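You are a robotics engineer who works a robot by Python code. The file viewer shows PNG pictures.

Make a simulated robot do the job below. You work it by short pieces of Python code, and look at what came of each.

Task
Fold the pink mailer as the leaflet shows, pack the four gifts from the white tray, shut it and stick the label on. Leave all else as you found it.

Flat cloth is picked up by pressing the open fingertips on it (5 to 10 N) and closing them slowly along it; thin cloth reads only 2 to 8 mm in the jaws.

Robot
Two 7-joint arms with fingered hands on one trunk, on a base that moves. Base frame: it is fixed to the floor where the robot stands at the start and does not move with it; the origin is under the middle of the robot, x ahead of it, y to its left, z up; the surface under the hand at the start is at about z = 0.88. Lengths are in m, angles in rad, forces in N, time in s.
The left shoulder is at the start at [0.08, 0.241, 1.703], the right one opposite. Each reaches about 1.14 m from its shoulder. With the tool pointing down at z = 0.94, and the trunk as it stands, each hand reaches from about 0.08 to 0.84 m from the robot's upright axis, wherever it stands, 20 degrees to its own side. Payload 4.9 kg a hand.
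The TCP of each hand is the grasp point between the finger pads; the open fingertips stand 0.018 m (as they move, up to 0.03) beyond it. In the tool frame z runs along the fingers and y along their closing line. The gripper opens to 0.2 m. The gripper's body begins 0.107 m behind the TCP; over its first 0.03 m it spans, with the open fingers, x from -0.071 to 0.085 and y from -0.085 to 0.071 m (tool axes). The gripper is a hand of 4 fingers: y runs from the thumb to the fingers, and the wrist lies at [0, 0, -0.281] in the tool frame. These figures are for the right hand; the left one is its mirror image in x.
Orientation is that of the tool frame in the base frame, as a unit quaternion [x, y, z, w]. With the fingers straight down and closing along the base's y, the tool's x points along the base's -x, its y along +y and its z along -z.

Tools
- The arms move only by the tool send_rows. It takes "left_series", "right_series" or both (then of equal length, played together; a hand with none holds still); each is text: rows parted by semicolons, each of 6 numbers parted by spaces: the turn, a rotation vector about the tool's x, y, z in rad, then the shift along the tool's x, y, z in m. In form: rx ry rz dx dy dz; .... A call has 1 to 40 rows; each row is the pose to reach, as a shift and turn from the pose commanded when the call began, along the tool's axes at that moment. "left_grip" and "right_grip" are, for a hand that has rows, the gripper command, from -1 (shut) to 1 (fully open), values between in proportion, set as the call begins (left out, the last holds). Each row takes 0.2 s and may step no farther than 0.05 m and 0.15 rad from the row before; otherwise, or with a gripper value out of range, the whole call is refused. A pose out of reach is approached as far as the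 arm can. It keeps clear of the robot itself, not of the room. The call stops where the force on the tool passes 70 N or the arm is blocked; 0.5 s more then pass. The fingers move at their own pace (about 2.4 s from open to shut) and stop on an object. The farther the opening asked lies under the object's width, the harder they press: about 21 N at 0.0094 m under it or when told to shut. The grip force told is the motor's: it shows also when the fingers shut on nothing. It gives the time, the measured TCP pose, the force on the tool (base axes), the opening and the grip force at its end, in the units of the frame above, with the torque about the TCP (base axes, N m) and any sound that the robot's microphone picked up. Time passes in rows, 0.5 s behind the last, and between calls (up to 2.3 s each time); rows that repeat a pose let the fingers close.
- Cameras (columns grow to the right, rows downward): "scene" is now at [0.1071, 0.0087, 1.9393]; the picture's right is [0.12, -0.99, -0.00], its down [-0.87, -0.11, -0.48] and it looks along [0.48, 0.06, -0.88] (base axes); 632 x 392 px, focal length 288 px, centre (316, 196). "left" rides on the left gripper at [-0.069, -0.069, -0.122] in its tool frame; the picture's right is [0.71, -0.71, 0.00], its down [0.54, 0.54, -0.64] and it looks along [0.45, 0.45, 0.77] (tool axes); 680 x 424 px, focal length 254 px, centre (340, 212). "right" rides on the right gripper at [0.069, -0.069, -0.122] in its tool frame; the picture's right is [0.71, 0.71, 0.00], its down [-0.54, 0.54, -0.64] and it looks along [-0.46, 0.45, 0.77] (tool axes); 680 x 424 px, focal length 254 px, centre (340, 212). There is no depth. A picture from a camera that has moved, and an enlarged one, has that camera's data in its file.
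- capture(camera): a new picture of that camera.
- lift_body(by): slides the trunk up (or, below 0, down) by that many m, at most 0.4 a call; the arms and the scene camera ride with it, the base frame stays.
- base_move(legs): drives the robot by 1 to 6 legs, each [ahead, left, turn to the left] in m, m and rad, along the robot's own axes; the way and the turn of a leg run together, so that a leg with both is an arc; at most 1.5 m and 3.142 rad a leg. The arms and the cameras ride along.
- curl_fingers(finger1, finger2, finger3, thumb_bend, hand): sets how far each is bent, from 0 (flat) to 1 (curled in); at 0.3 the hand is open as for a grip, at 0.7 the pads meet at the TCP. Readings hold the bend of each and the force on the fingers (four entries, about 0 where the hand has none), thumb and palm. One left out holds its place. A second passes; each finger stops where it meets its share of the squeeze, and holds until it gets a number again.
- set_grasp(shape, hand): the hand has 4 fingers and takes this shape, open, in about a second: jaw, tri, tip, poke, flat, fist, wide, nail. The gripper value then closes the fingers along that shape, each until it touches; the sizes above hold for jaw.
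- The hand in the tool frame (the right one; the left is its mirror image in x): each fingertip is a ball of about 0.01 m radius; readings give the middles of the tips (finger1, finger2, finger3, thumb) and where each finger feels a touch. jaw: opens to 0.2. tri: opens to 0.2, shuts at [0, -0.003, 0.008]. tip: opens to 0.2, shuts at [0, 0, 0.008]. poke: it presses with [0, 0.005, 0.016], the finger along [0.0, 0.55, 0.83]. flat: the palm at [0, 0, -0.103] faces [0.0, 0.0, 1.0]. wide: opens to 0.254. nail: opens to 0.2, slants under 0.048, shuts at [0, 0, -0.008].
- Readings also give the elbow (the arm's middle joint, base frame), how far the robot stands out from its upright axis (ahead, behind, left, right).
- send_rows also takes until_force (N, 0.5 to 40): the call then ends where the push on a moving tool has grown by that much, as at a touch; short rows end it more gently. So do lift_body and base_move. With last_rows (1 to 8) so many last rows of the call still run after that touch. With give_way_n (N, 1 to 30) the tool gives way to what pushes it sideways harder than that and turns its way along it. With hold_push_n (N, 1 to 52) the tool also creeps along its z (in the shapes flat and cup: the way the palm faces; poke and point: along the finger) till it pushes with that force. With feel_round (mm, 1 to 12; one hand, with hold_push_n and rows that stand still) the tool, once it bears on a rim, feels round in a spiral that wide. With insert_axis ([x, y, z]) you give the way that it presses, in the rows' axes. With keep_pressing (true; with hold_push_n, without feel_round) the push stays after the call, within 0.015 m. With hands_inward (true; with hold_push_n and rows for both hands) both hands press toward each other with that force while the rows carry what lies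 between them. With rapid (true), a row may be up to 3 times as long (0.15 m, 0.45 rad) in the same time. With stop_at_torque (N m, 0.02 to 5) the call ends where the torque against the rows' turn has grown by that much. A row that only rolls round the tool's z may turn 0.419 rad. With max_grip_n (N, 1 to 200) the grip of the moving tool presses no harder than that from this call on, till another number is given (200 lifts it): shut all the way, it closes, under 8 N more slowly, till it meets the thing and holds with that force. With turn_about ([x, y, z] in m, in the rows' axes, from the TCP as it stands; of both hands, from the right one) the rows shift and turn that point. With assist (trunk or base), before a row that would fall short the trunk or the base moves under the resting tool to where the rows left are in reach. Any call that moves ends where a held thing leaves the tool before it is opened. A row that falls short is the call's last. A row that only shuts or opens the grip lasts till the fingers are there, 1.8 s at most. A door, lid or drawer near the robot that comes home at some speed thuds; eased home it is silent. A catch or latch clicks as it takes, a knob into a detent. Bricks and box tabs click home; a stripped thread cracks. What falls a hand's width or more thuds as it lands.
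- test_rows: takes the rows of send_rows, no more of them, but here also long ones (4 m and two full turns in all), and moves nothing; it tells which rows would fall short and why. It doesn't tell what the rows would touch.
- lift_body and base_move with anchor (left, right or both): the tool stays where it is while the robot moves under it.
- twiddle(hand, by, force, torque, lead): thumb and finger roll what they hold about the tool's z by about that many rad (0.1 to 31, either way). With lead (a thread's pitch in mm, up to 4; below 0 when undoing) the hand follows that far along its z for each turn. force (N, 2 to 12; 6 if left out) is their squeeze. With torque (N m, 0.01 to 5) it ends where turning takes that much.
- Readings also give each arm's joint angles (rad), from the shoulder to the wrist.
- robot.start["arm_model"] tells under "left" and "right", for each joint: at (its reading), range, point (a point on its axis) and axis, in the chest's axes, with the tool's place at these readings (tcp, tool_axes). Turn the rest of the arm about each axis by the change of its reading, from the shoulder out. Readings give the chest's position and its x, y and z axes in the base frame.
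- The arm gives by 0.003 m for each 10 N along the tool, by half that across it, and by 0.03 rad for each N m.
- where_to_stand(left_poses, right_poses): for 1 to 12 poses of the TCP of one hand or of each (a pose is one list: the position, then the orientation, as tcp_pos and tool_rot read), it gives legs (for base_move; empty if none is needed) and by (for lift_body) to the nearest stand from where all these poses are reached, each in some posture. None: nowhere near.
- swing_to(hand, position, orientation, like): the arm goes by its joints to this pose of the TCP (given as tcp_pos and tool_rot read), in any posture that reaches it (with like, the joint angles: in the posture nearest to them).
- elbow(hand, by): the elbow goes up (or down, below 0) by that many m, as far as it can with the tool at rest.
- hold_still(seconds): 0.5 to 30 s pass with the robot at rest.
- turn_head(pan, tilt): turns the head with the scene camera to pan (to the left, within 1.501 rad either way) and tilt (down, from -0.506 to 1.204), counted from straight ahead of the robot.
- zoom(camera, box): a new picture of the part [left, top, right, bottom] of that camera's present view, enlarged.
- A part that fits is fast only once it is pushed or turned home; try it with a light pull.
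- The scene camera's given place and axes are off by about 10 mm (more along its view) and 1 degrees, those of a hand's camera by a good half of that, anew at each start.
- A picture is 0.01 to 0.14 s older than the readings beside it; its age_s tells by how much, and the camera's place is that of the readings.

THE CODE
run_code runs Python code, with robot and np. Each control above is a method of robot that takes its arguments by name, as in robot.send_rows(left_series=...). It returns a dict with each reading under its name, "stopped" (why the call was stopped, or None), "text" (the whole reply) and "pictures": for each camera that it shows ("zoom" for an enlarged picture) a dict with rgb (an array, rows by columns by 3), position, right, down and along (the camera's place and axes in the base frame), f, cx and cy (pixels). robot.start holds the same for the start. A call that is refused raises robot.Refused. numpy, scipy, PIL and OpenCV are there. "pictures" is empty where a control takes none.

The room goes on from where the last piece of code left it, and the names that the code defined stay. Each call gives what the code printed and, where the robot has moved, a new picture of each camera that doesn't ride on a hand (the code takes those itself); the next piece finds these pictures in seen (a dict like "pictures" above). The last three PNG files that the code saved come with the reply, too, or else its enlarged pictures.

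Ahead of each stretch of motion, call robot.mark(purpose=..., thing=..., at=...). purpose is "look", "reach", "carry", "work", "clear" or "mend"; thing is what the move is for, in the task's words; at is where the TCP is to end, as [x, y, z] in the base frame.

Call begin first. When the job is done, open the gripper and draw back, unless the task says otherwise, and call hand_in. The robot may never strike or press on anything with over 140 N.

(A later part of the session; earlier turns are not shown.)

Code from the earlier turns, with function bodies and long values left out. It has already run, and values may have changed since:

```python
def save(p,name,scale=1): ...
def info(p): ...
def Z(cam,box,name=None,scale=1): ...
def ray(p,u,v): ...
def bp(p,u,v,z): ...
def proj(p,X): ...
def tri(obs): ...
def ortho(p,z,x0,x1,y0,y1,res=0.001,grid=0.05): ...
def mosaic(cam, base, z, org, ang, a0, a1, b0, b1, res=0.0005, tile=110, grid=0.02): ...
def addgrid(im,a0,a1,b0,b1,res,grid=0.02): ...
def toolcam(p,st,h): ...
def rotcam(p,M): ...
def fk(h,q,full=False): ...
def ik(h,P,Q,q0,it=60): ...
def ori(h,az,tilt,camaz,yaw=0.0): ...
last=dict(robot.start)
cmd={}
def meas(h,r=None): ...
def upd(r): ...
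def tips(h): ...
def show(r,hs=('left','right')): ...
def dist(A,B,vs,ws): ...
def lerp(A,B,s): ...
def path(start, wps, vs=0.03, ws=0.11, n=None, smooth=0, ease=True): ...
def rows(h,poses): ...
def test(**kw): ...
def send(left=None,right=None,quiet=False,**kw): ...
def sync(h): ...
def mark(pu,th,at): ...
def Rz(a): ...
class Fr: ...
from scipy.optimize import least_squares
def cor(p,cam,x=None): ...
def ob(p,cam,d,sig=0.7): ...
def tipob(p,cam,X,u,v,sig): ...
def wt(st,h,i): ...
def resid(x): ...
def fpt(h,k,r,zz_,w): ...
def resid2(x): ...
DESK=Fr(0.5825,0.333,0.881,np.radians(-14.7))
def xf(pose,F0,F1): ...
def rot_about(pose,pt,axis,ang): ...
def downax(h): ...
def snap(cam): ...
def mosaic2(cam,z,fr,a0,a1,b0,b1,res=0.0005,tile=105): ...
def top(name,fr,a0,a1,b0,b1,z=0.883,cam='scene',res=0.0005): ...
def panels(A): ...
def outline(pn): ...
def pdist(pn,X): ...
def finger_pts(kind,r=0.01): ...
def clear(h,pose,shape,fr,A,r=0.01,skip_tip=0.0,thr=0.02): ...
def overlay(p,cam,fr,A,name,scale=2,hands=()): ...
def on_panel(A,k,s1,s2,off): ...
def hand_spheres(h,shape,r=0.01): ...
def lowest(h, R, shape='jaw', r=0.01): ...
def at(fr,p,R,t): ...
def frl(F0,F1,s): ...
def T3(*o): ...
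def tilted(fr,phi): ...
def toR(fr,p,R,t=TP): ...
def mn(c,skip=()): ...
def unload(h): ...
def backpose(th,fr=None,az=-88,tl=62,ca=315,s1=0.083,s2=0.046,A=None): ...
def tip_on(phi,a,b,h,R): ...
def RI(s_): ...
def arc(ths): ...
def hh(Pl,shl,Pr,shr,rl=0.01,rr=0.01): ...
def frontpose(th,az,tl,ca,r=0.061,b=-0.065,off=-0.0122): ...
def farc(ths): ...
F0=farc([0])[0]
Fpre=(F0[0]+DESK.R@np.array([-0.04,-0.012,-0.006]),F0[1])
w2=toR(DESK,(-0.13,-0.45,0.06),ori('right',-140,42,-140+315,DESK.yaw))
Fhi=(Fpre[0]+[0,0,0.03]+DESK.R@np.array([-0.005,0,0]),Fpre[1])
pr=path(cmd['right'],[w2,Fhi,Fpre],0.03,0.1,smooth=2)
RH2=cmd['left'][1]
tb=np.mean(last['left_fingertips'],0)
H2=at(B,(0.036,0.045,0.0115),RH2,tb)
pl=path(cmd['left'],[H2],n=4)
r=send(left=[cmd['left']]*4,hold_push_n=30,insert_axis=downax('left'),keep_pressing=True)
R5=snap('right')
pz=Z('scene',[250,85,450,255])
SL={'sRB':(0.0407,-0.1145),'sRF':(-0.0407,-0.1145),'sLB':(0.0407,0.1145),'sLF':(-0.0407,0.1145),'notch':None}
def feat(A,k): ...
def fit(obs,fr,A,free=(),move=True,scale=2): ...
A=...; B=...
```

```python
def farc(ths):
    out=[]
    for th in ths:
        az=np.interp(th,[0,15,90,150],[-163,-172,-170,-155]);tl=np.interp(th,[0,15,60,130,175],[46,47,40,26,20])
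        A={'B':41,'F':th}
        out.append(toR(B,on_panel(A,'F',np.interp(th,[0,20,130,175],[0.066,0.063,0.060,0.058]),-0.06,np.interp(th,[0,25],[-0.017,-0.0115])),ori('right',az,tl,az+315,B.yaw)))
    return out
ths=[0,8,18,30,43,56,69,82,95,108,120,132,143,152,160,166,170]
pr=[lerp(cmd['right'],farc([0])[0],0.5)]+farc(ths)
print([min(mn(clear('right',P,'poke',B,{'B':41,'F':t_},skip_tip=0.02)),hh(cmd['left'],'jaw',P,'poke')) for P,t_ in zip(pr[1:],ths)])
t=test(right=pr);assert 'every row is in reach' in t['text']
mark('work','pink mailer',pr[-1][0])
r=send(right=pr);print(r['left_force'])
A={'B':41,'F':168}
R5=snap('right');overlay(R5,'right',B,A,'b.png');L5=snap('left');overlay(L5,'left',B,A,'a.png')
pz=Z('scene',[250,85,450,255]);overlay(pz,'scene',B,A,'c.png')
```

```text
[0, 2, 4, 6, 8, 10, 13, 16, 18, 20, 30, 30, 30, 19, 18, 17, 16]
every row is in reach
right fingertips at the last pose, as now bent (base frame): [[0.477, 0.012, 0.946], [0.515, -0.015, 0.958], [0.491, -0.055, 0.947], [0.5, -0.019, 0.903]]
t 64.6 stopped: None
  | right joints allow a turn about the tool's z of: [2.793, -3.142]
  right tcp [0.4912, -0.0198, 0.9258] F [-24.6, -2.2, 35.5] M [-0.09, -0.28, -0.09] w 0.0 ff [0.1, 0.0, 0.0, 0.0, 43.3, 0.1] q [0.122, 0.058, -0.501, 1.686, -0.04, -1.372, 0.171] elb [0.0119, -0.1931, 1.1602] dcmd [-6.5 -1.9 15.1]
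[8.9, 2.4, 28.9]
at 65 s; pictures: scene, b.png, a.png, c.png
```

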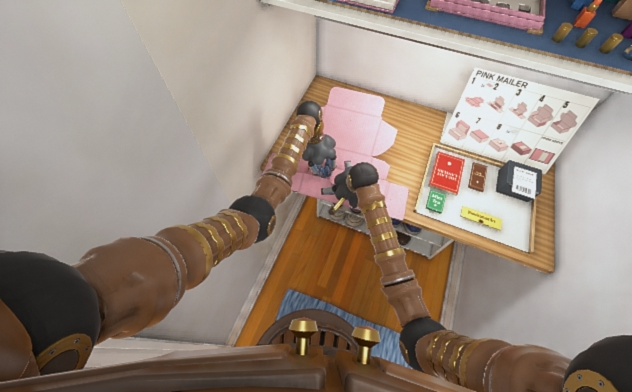

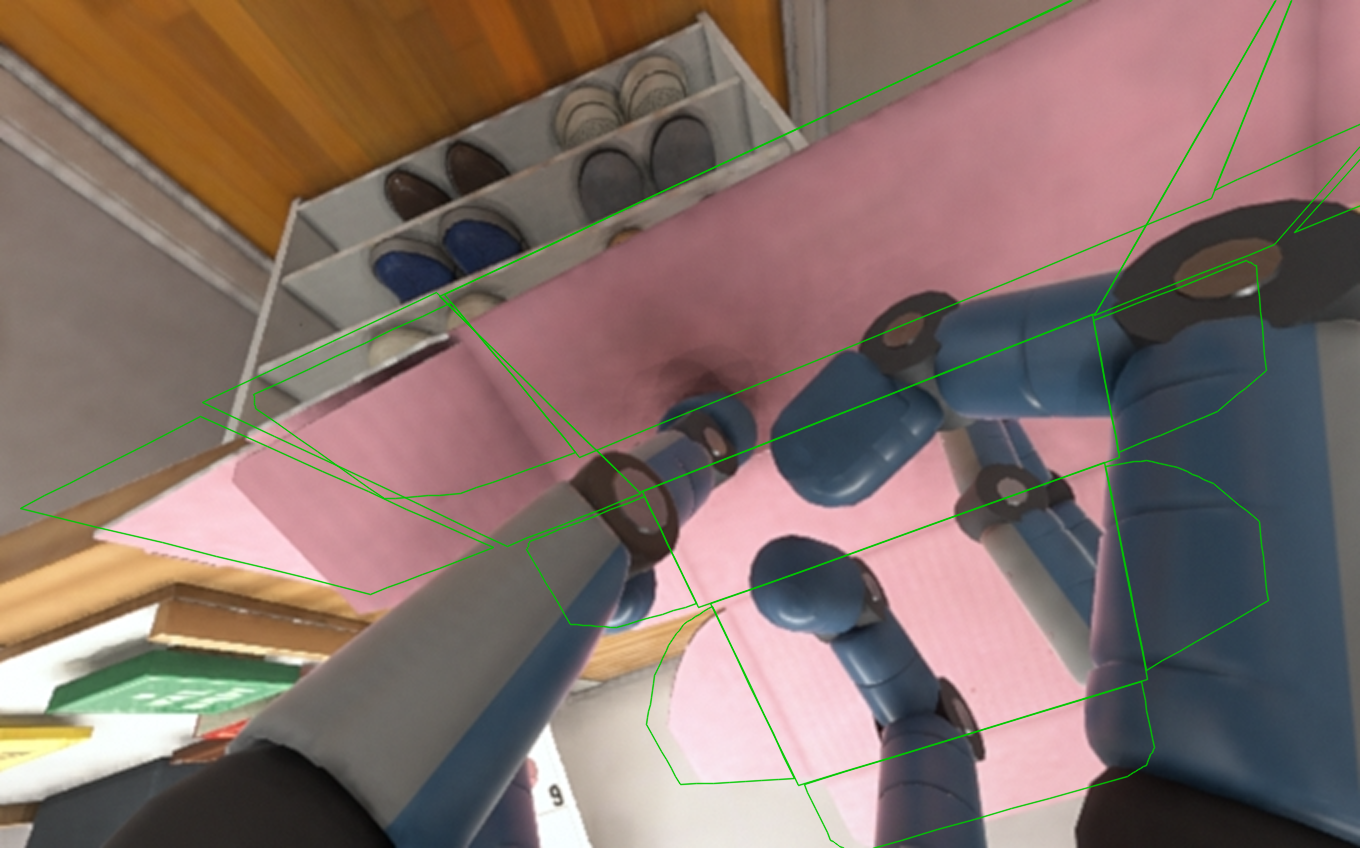

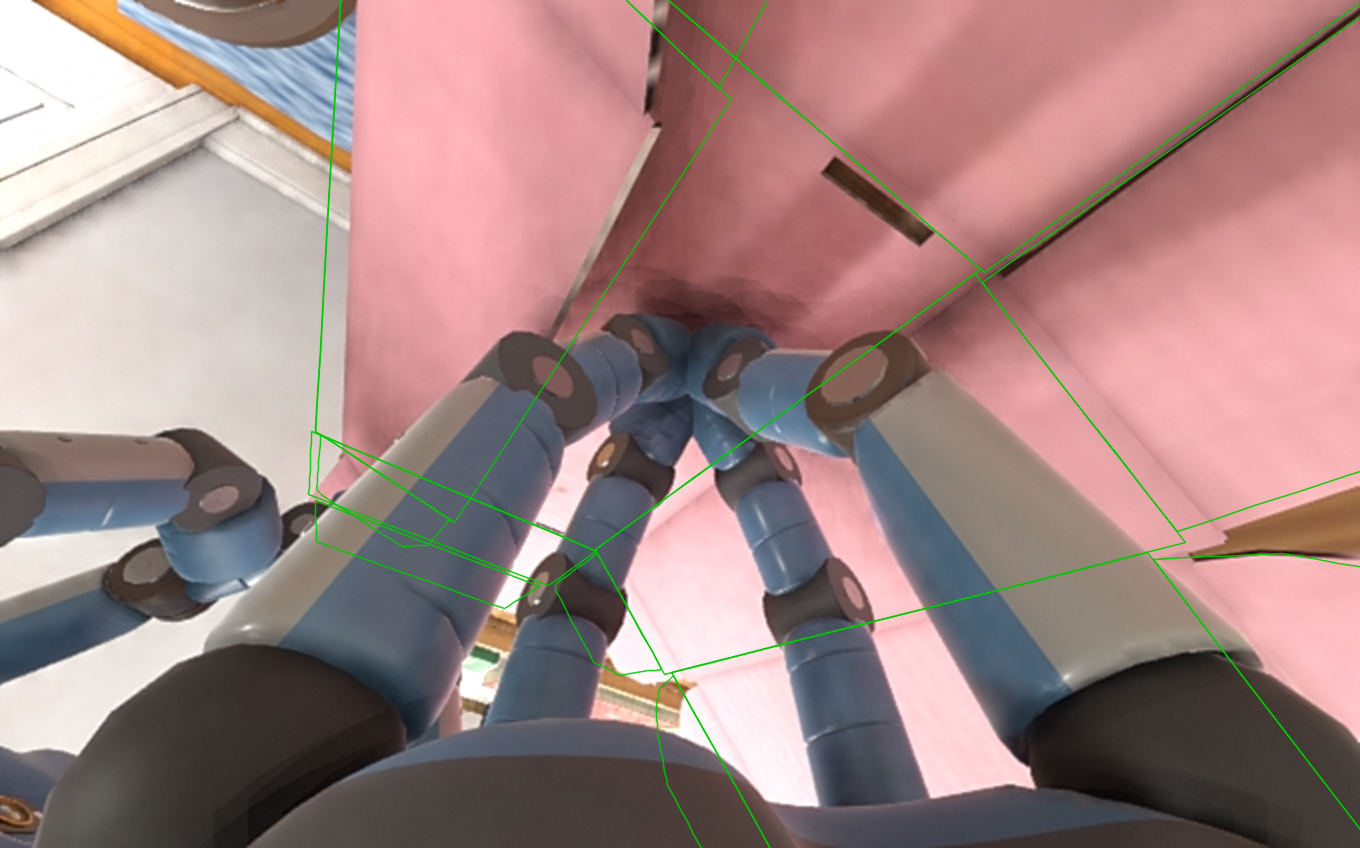

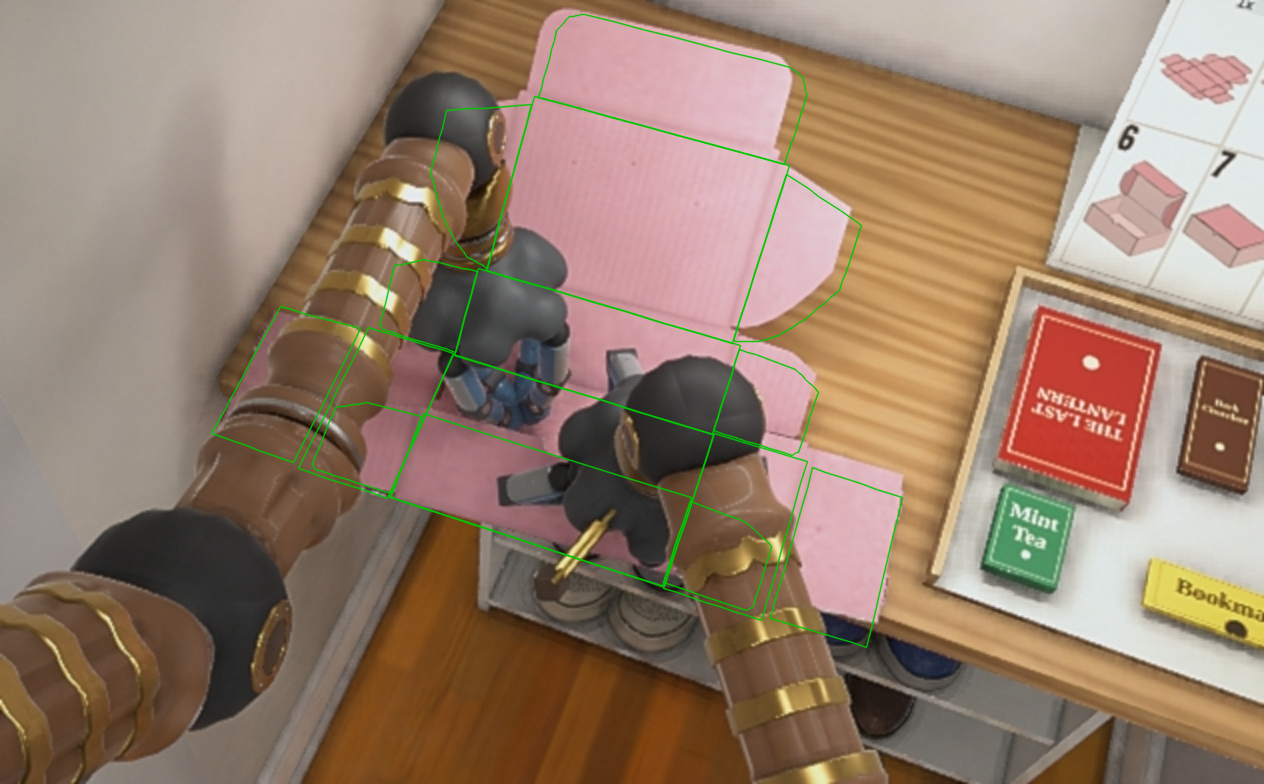

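```python
B,A=fit([(pz,'scene',{('RI',2):(903,473),('RI',1):(880,620),('lid',1):(778,151),('lid',2):(520,91)}),(L5,'left',{'sLB':(878,200),('F',2):(658,124),('B',2):(1226,542)})],B,{'B':41,'F':150},['B','F'])
overlay(pz,'scene',B,A,'c.png');overlay(L5,'left',B,A,'a.png')
print(clear('left',meas('left'),'jaw',B,A),B.l(tips('right')[3]).round(4),[l for l in r['text'].split('\n') if 'touch' in l])
zl=Z('left',[240,100,380,220],'b.png',2)
```

```text
fit [ 0.0364 -0.2989  0.0015] yaw 5.1 {'B': 43.4, 'F': 146.8} rms 0.70
{'base': -1, 'F': 2, 'desk': 1} [-0.0306 -0.0587  0.0447] ['left_touch: [[-0.0464, 0.0019, -0.0203], -, -, -]', 'right_touch: [-, -, -, [-0.0064, 0.0078, 0.0138]]']
at 65 s; pictures: c.png, a.png, b.png
```

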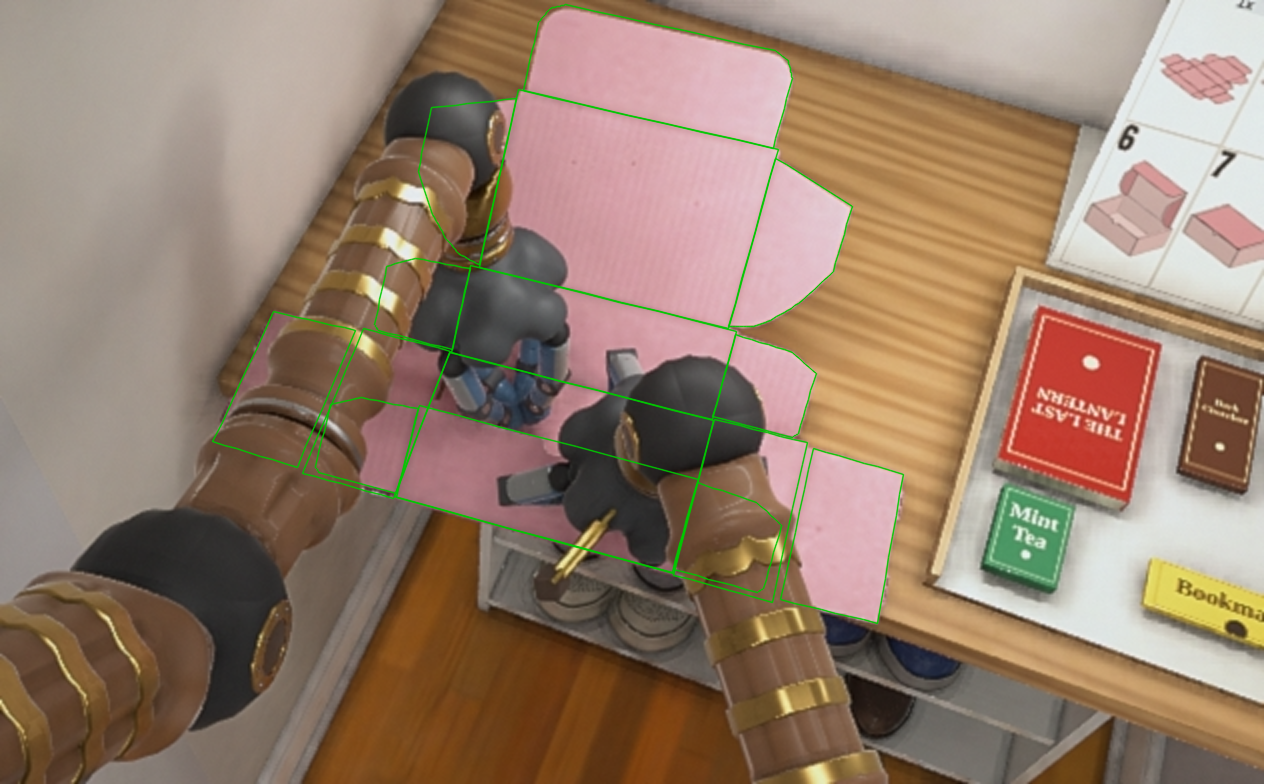

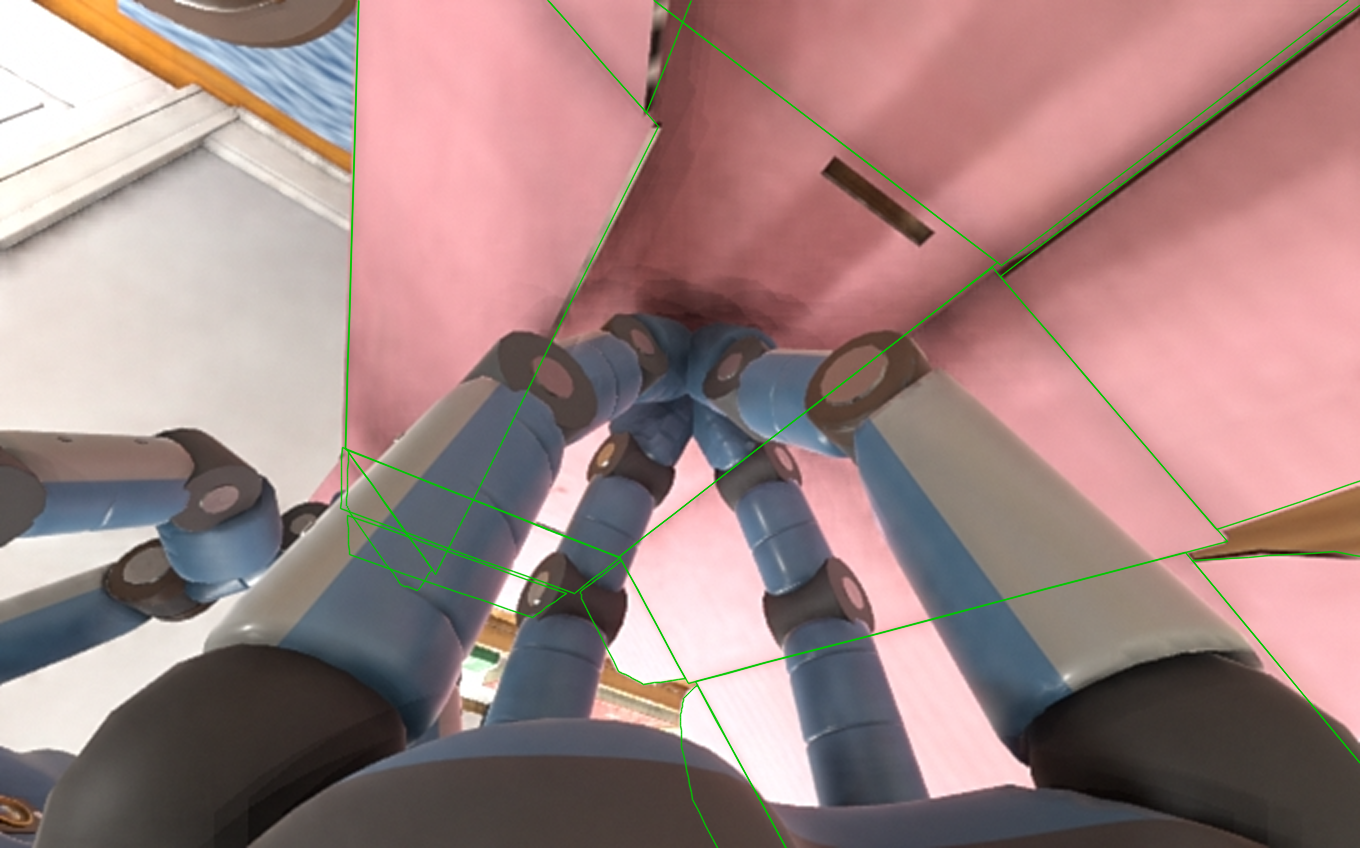

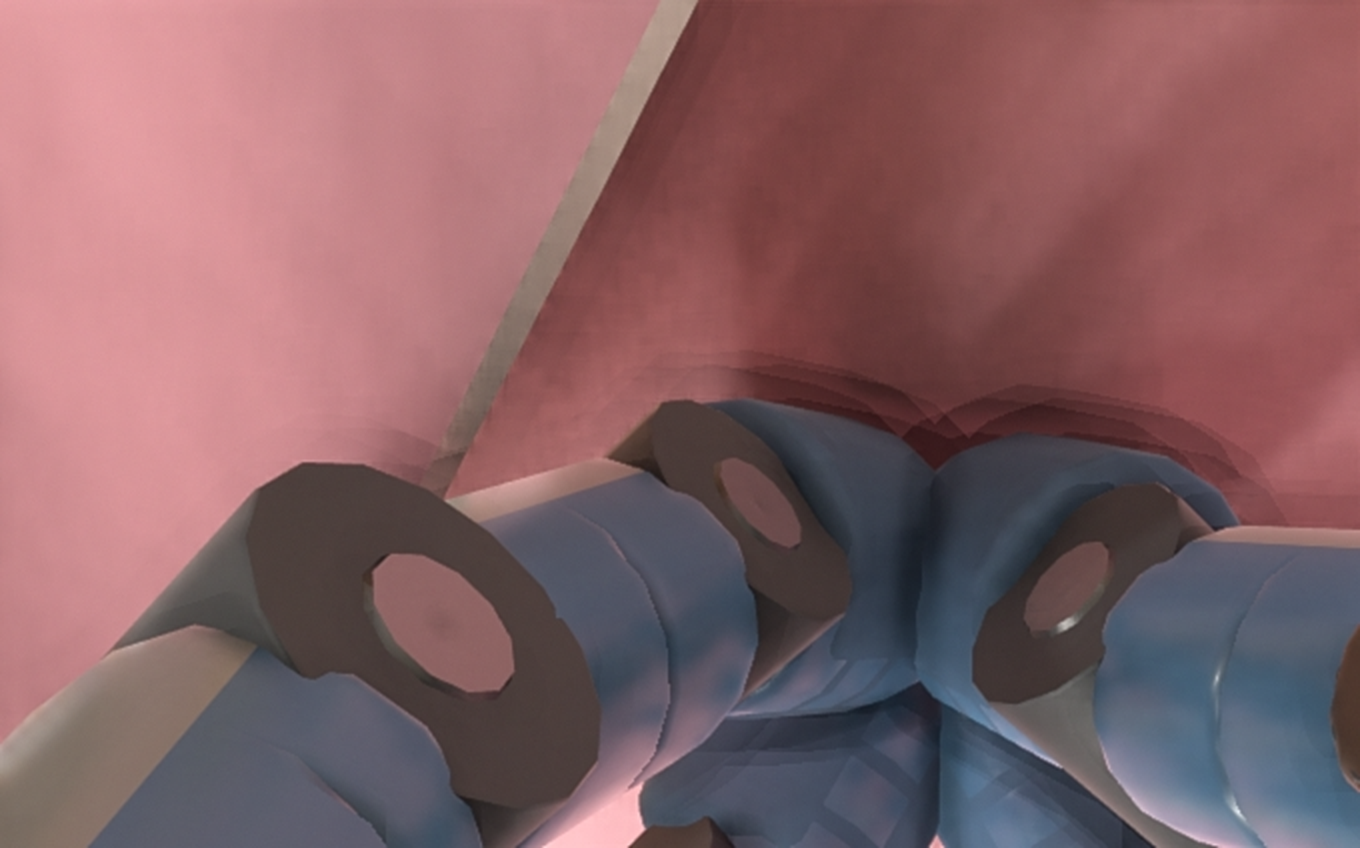

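```python
print(r['left_force'],r['left_moment'],r['left_finger forces'],r['left_tcp_pos'],r['left_fingertips'])
cur=cmd['right']
pr=[lerp(cur,farc([143])[0],0.5)]+farc([143,135,123,110,98,88,80,73])
mark('clear','pink mailer',pr[-1][0])
r=send(right=pr);print(r['left_force'],[l for l in r['text'].split('\n') if 'touch' in l])
A={'B':43,'F':75}
R5=snap('right');overlay(R5,'right',B,A,'b.png');L5=snap('left');overlay(L5,'left',B,A,'a.png')
pz=Z('scene',[250,85,450,255]);overlay(pz,'scene',B,A,'c.png')
```

```text
[8.9, 2.4, 28.9] [0.06, -0.15, 0.05] [2.7, 0.0, 0.1, 0.0, 0.1, 0.0] [0.5825, 0.0743, 0.904] [[-0.0102, 0.0009, 0.0078], [0.0012, 0.0093, 0.0097], [0.0095, 0.0001, 0.0088], [0.0003, -0.0082, 0.0083]]
t 67.5 stopped: None
  | right joints allow a turn about the tool's z of: [0.873, -3.665]
  right tcp [0.4217, -0.01, 0.9453] F [-0.2, -0.5, 0.6] M [0.01, -0.01, 0.01] w 0.0 ff [0.0, 0.0, 0.0, 0.1, 0.0, 0.0] q [0.084, -0.246, -0.524, 1.904, -0.403, -1.093, 0.464] elb [-0.1269, -0.1794, 1.1637] dcmd [-1.3 -3.2  1.7]
[3.0, 1.4, 30.8] []
at 67 s; pictures: scene, b.png, a.png, c.png
```

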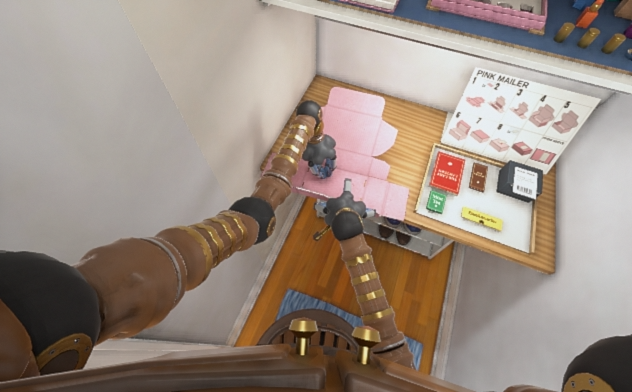

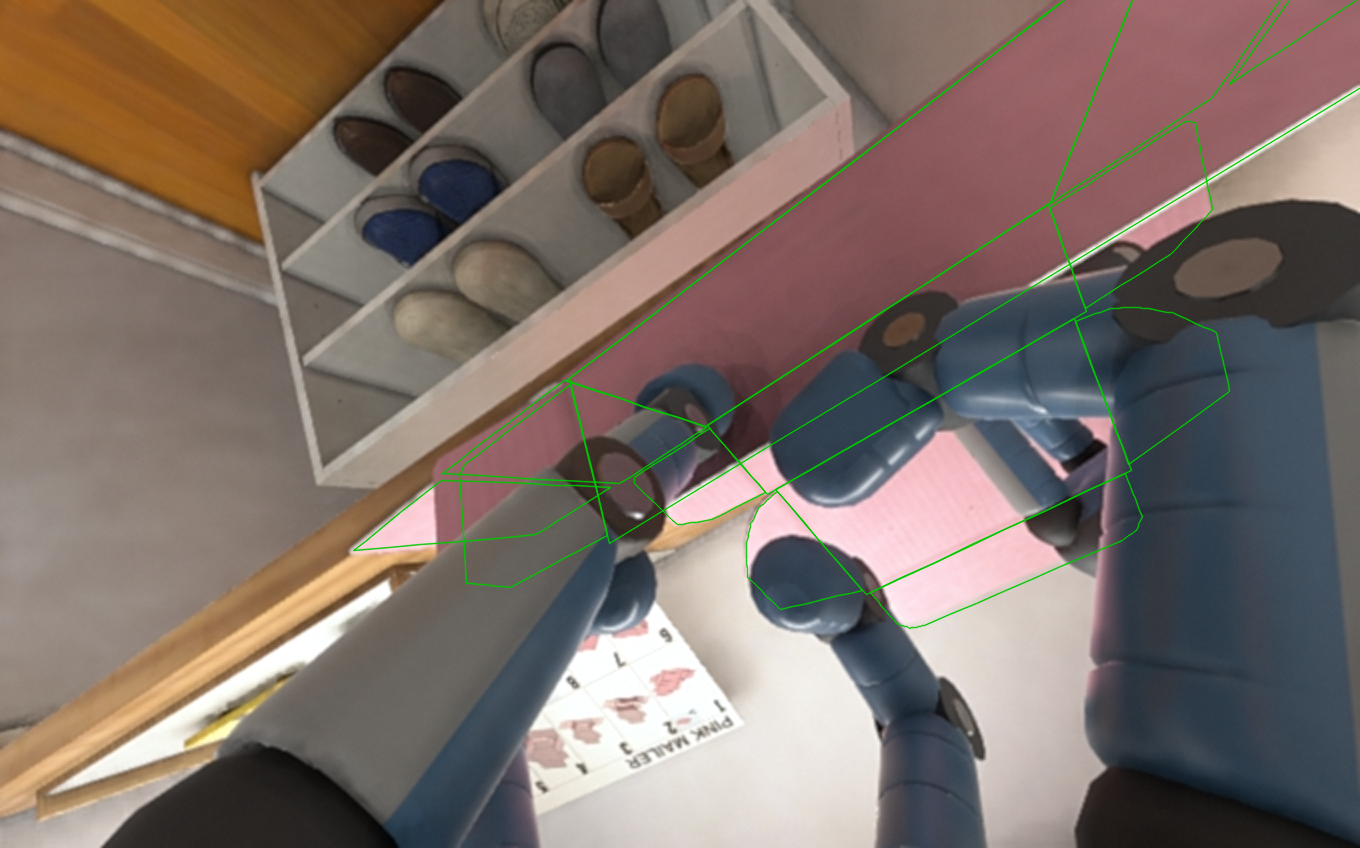

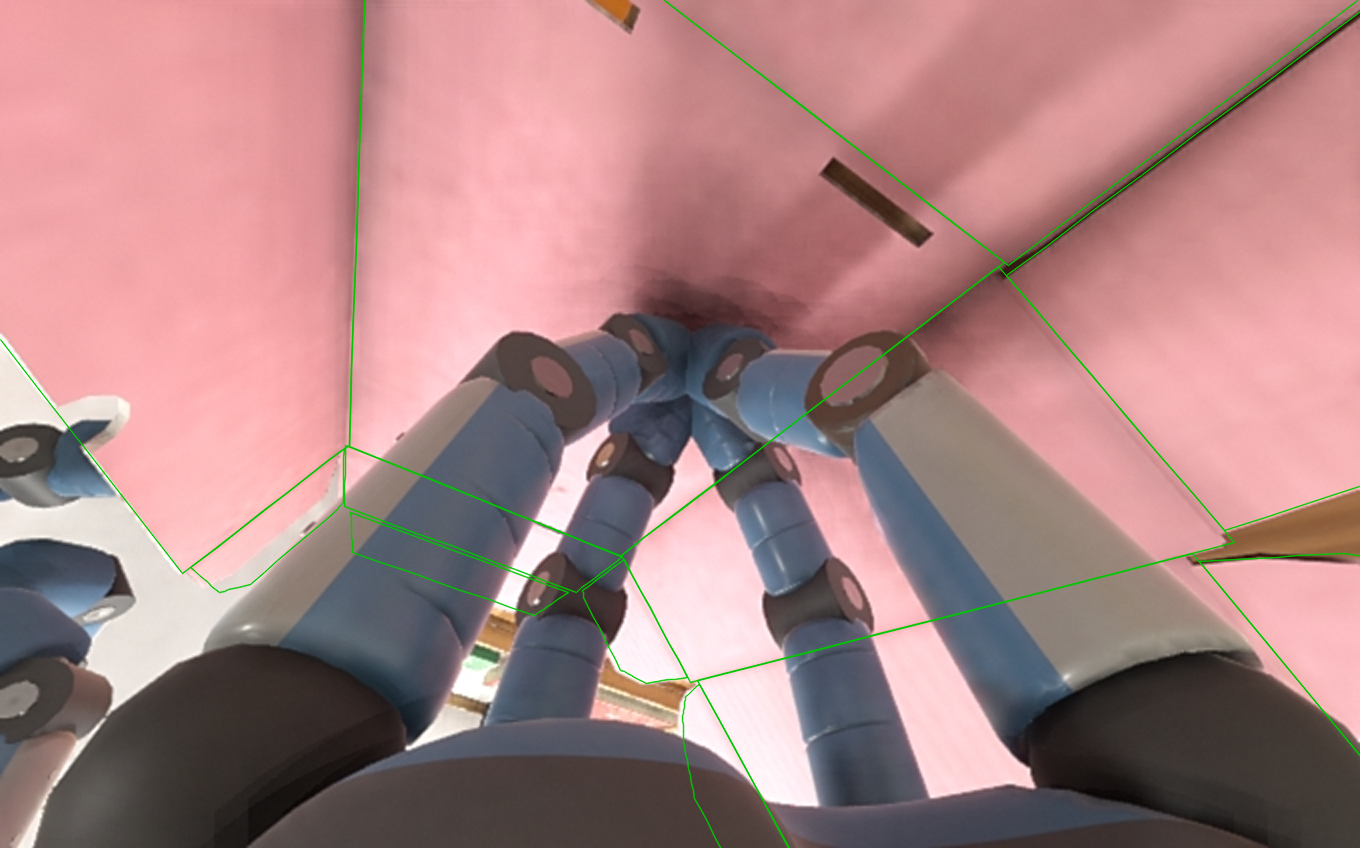

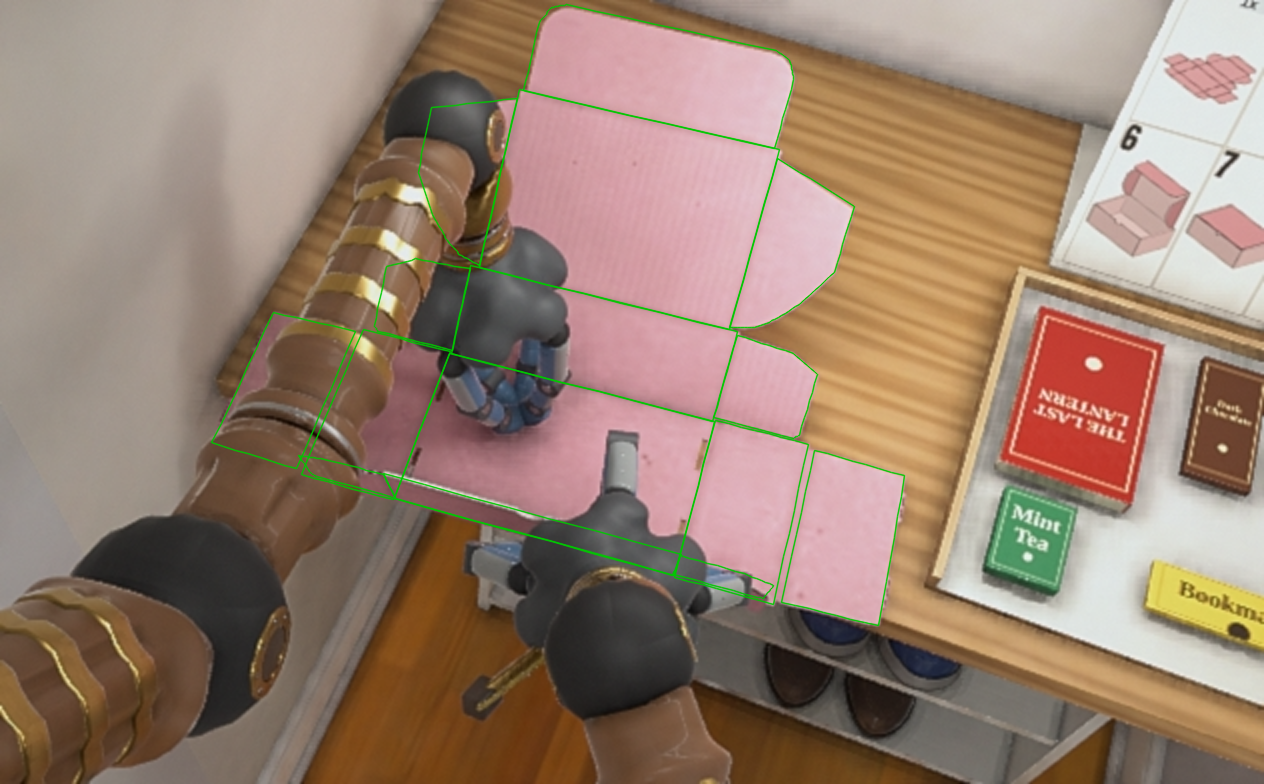

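```python
sync('right')
pr=farc([80,92,105,118,129,137,141])
mark('work','pink mailer',pr[-1][0])
r=send(right=pr)
for i in range(3):
    r=upd(robot.hold_still(seconds=1.5));print(r['time'],r['right_force'],r['right_finger forces'],r['left_finger forces'])
L5=snap('left');overlay(L5,'left',B,{'B':43,'F':141},'a.png')
```

```text
t 69.2 stopped: None
  | right joints allow a turn about the tool's z of: [2.793, -3.142]
  right tcp [0.4912, -0.0163, 0.936] F [-7.3, 1.8, 4.8] M [-0.01, 0.12, 0.01] w 0.0 ff [0.1, 0.0, 0.1, 0.1, 8.4, 0.0] q [0.117, 0.016, -0.482, 1.74, -0.047, -1.33, 0.141] elb [-0.0101, -0.1882, 1.1559] dcmd [-0.5  2.7  0.6]
70.7 [-8.1, 1.4, 5.6] [0.0, 0.0, 0.1, 0.0, 8.6, 0.1] [0.1, 0.0, 0.1, 0.1, 0.0, 0.0]
72.2 [-7.5, 1.1, 4.3] [0.0, 0.0, 0.0, 0.0, 8.4, 0.1] [0.0, 0.0, 0.1, 0.0, 0.0, 0.0]
73.7 [-7.9, 1.9, 5.5] [0.0, 0.1, 0.1, 0.0, 8.3, 0.0] [0.0, 0.1, 0.1, 0.0, 0.1, 0.0]
at 74 s; pictures: scene, a.png
```

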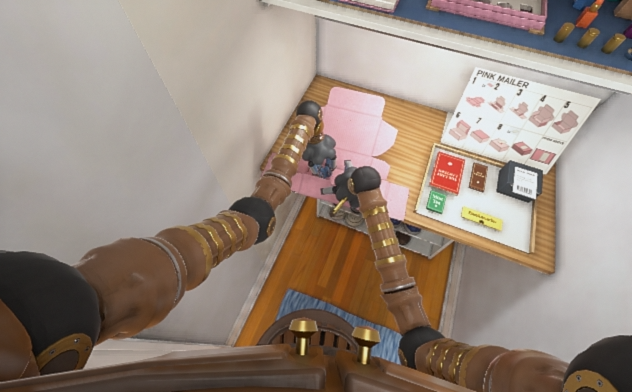

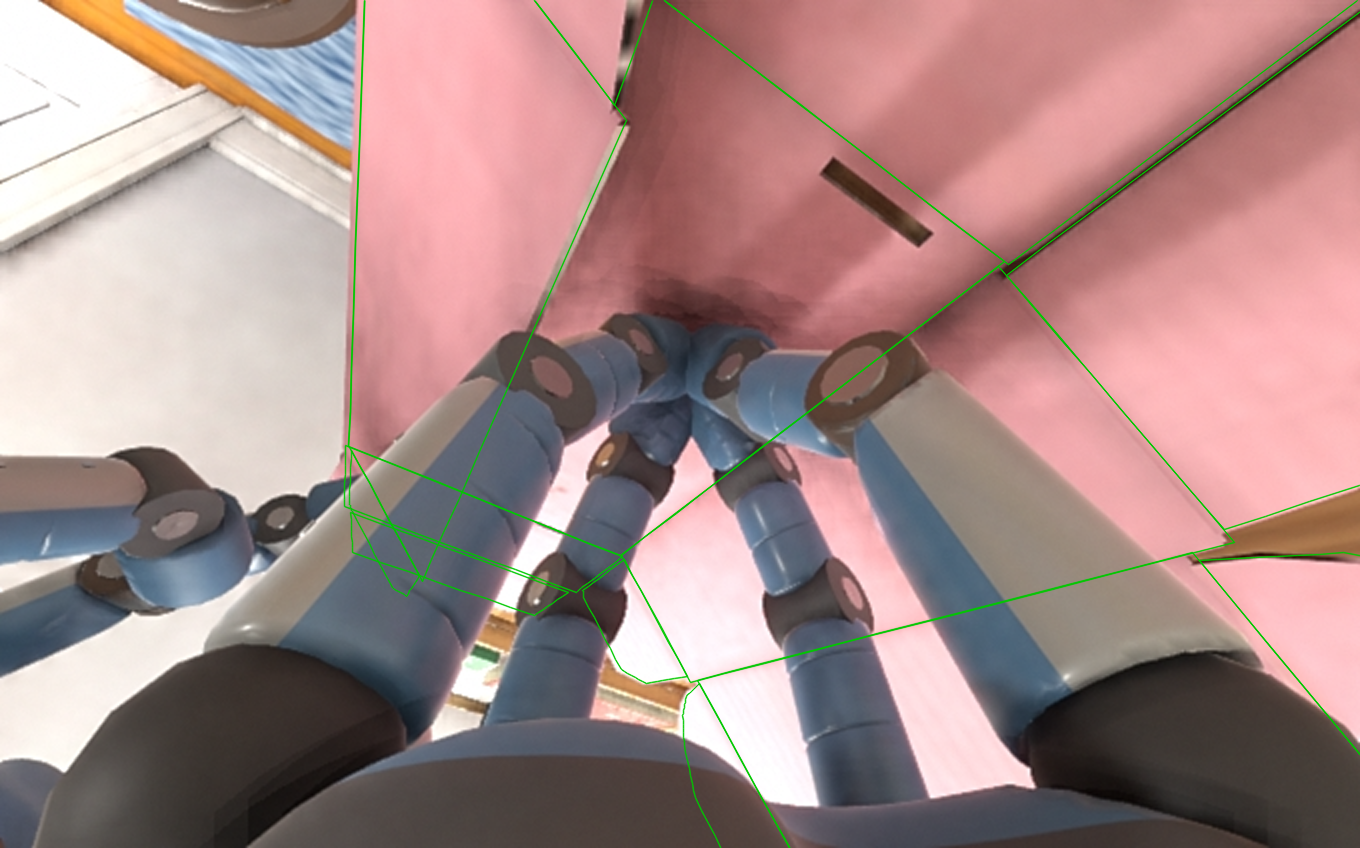

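```python
pr=farc([136,126,113,100,88,78,70])
e0=toR(B,on_panel({'F':72},'FR',0.03,0.050,-0.02),ori('right',-165,42,-165+315,B.yaw))
pr+=path(pr[-1],[e0],0.025)
mark('reach','pink mailer',pr[-1][0])
r=send(right=pr);sync('right')
A={'B':43,'F':75}
R5=snap('right');overlay(R5,'right',B,A,'b.png');L5=snap('left');overlay(L5,'left',B,A,'a.png')
pz=Z('scene',[250,85,450,255]);overlay(pz,'scene',B,A,'c.png')
```

```text
t 77.2 stopped: None
  | right joints allow a turn about the tool's z of: [0.175, -4.363]
  right tcp [0.4037, -0.0921, 0.9278] F [-0.3, 0.0, 0.5] M [-0.02, -0.02, 0.01] w 0.0 ff [0.1, 0.0, 0.1, 0.0, 0.0, 0.0] q [0.066, -0.401, -0.267, 1.962, -0.187, -0.836, 0.127] elb [-0.1909, -0.1878, 1.1748] dcmd [ 1.2  0.6 -1.3]
at 77 s; pictures: scene, b.png, a.png, c.png
```

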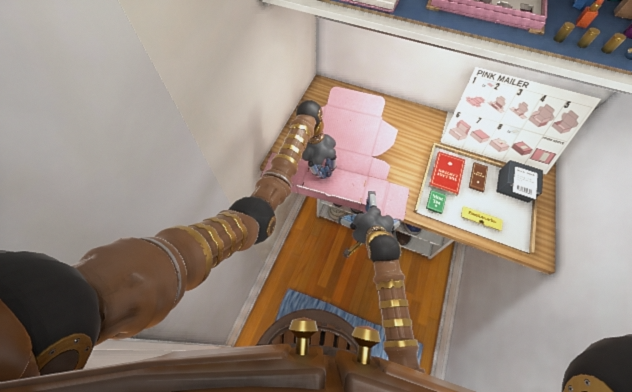

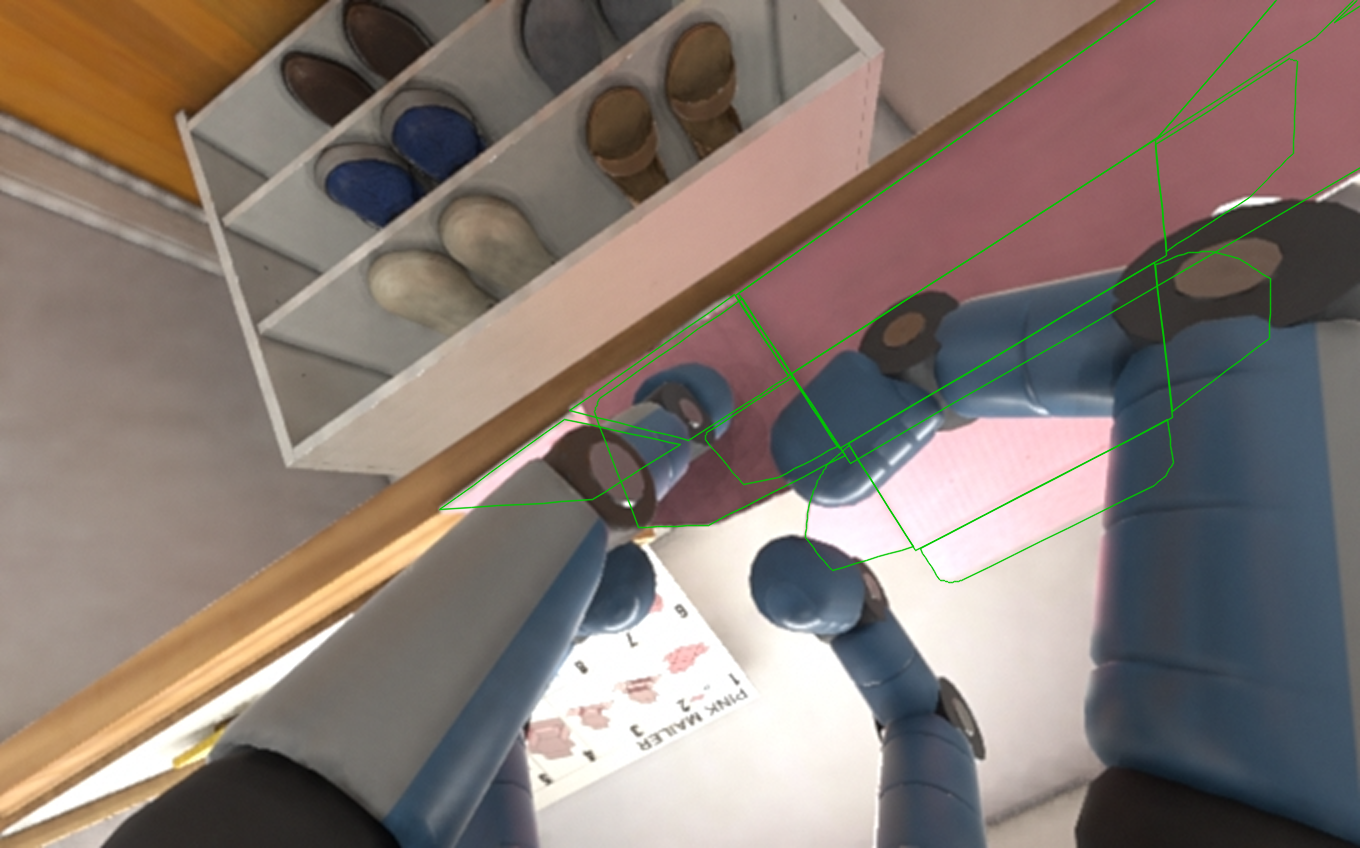

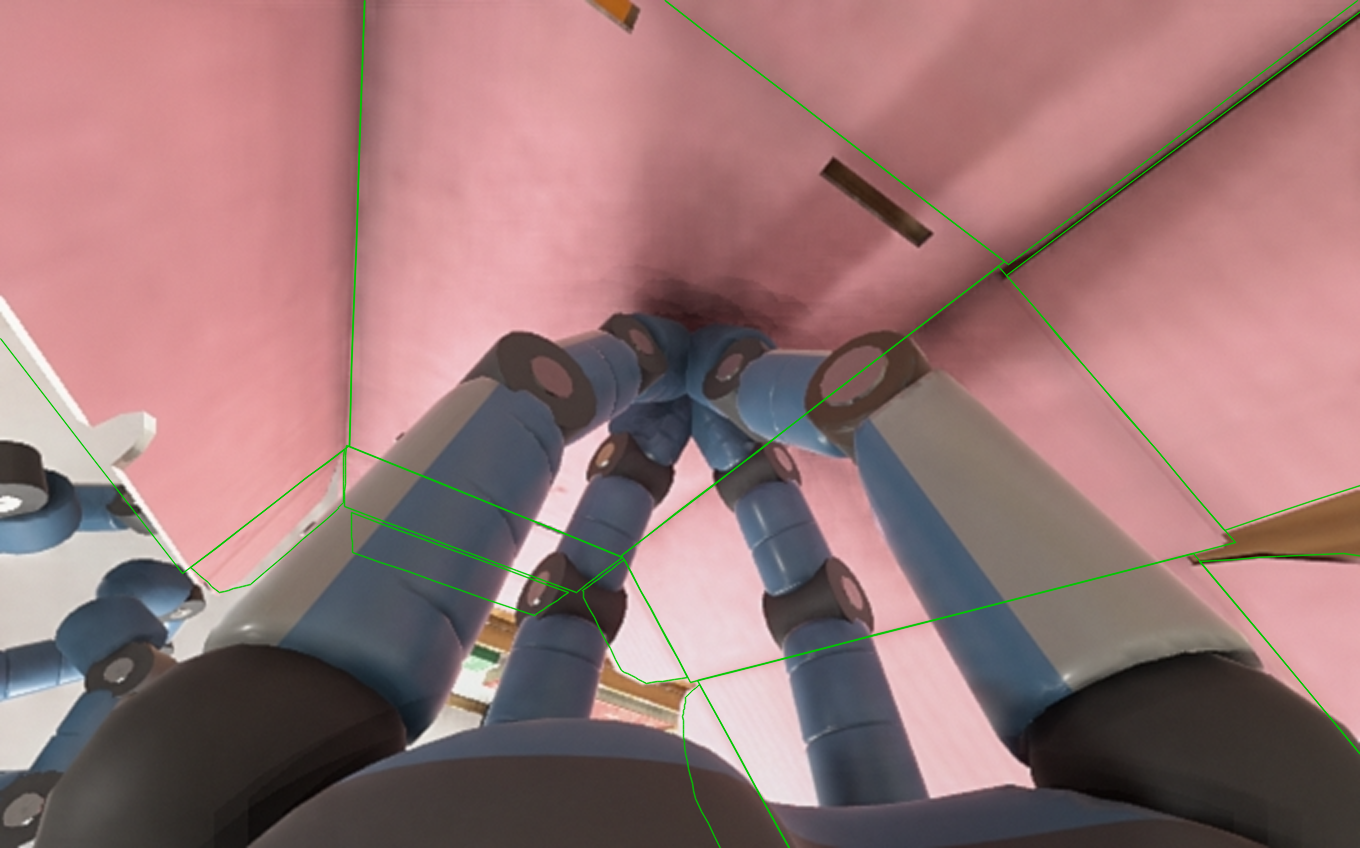

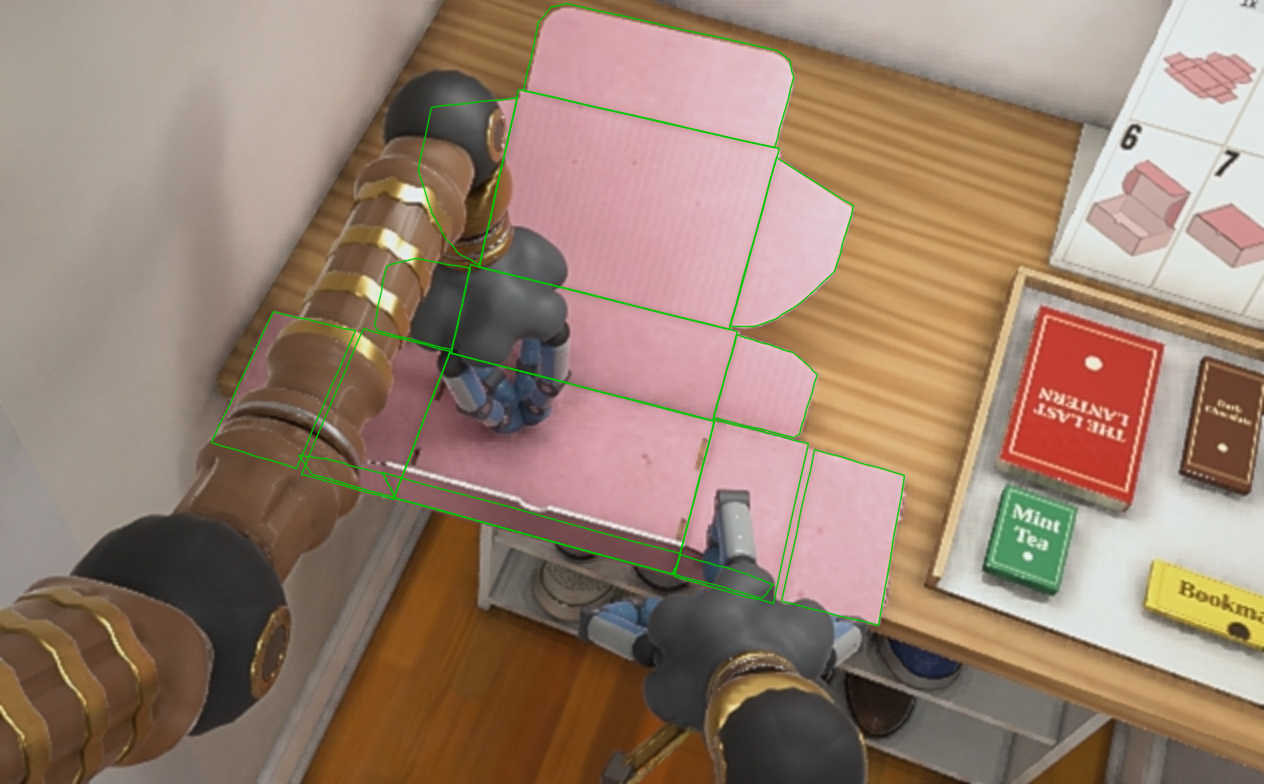

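```python
def edge_pts(p,cam,fr,A,k,i,n=30):
    O=fr.w(outline(panels(A)[k]));return proj(cor(p,cam),np.linspace(O[i],O[(i+1)%len(O)],n))*2
for F_ in(78,80,82,84):
    e=edge_pts(L5,'left',B,{'F':F_},'F',1,200);j=np.argmin(np.abs(e[:,0]-40));print(F_,e[j].round(0),proj(cor(pz,'scene'),B.w(feat({'F':F_},('F',2)))).round(1)*2)
zl=Z('left',[0,130,120,300],'b.png',2)
```

```text
78 [ 39. 375.] [384.  467.4]
80 [ 40. 365.] [385.  464.2]
82 [ 40. 351.] [386.2 461. ]
84 [ 39. 334.] [387.4 457.8]
at 77 s; pictures: b.png
```

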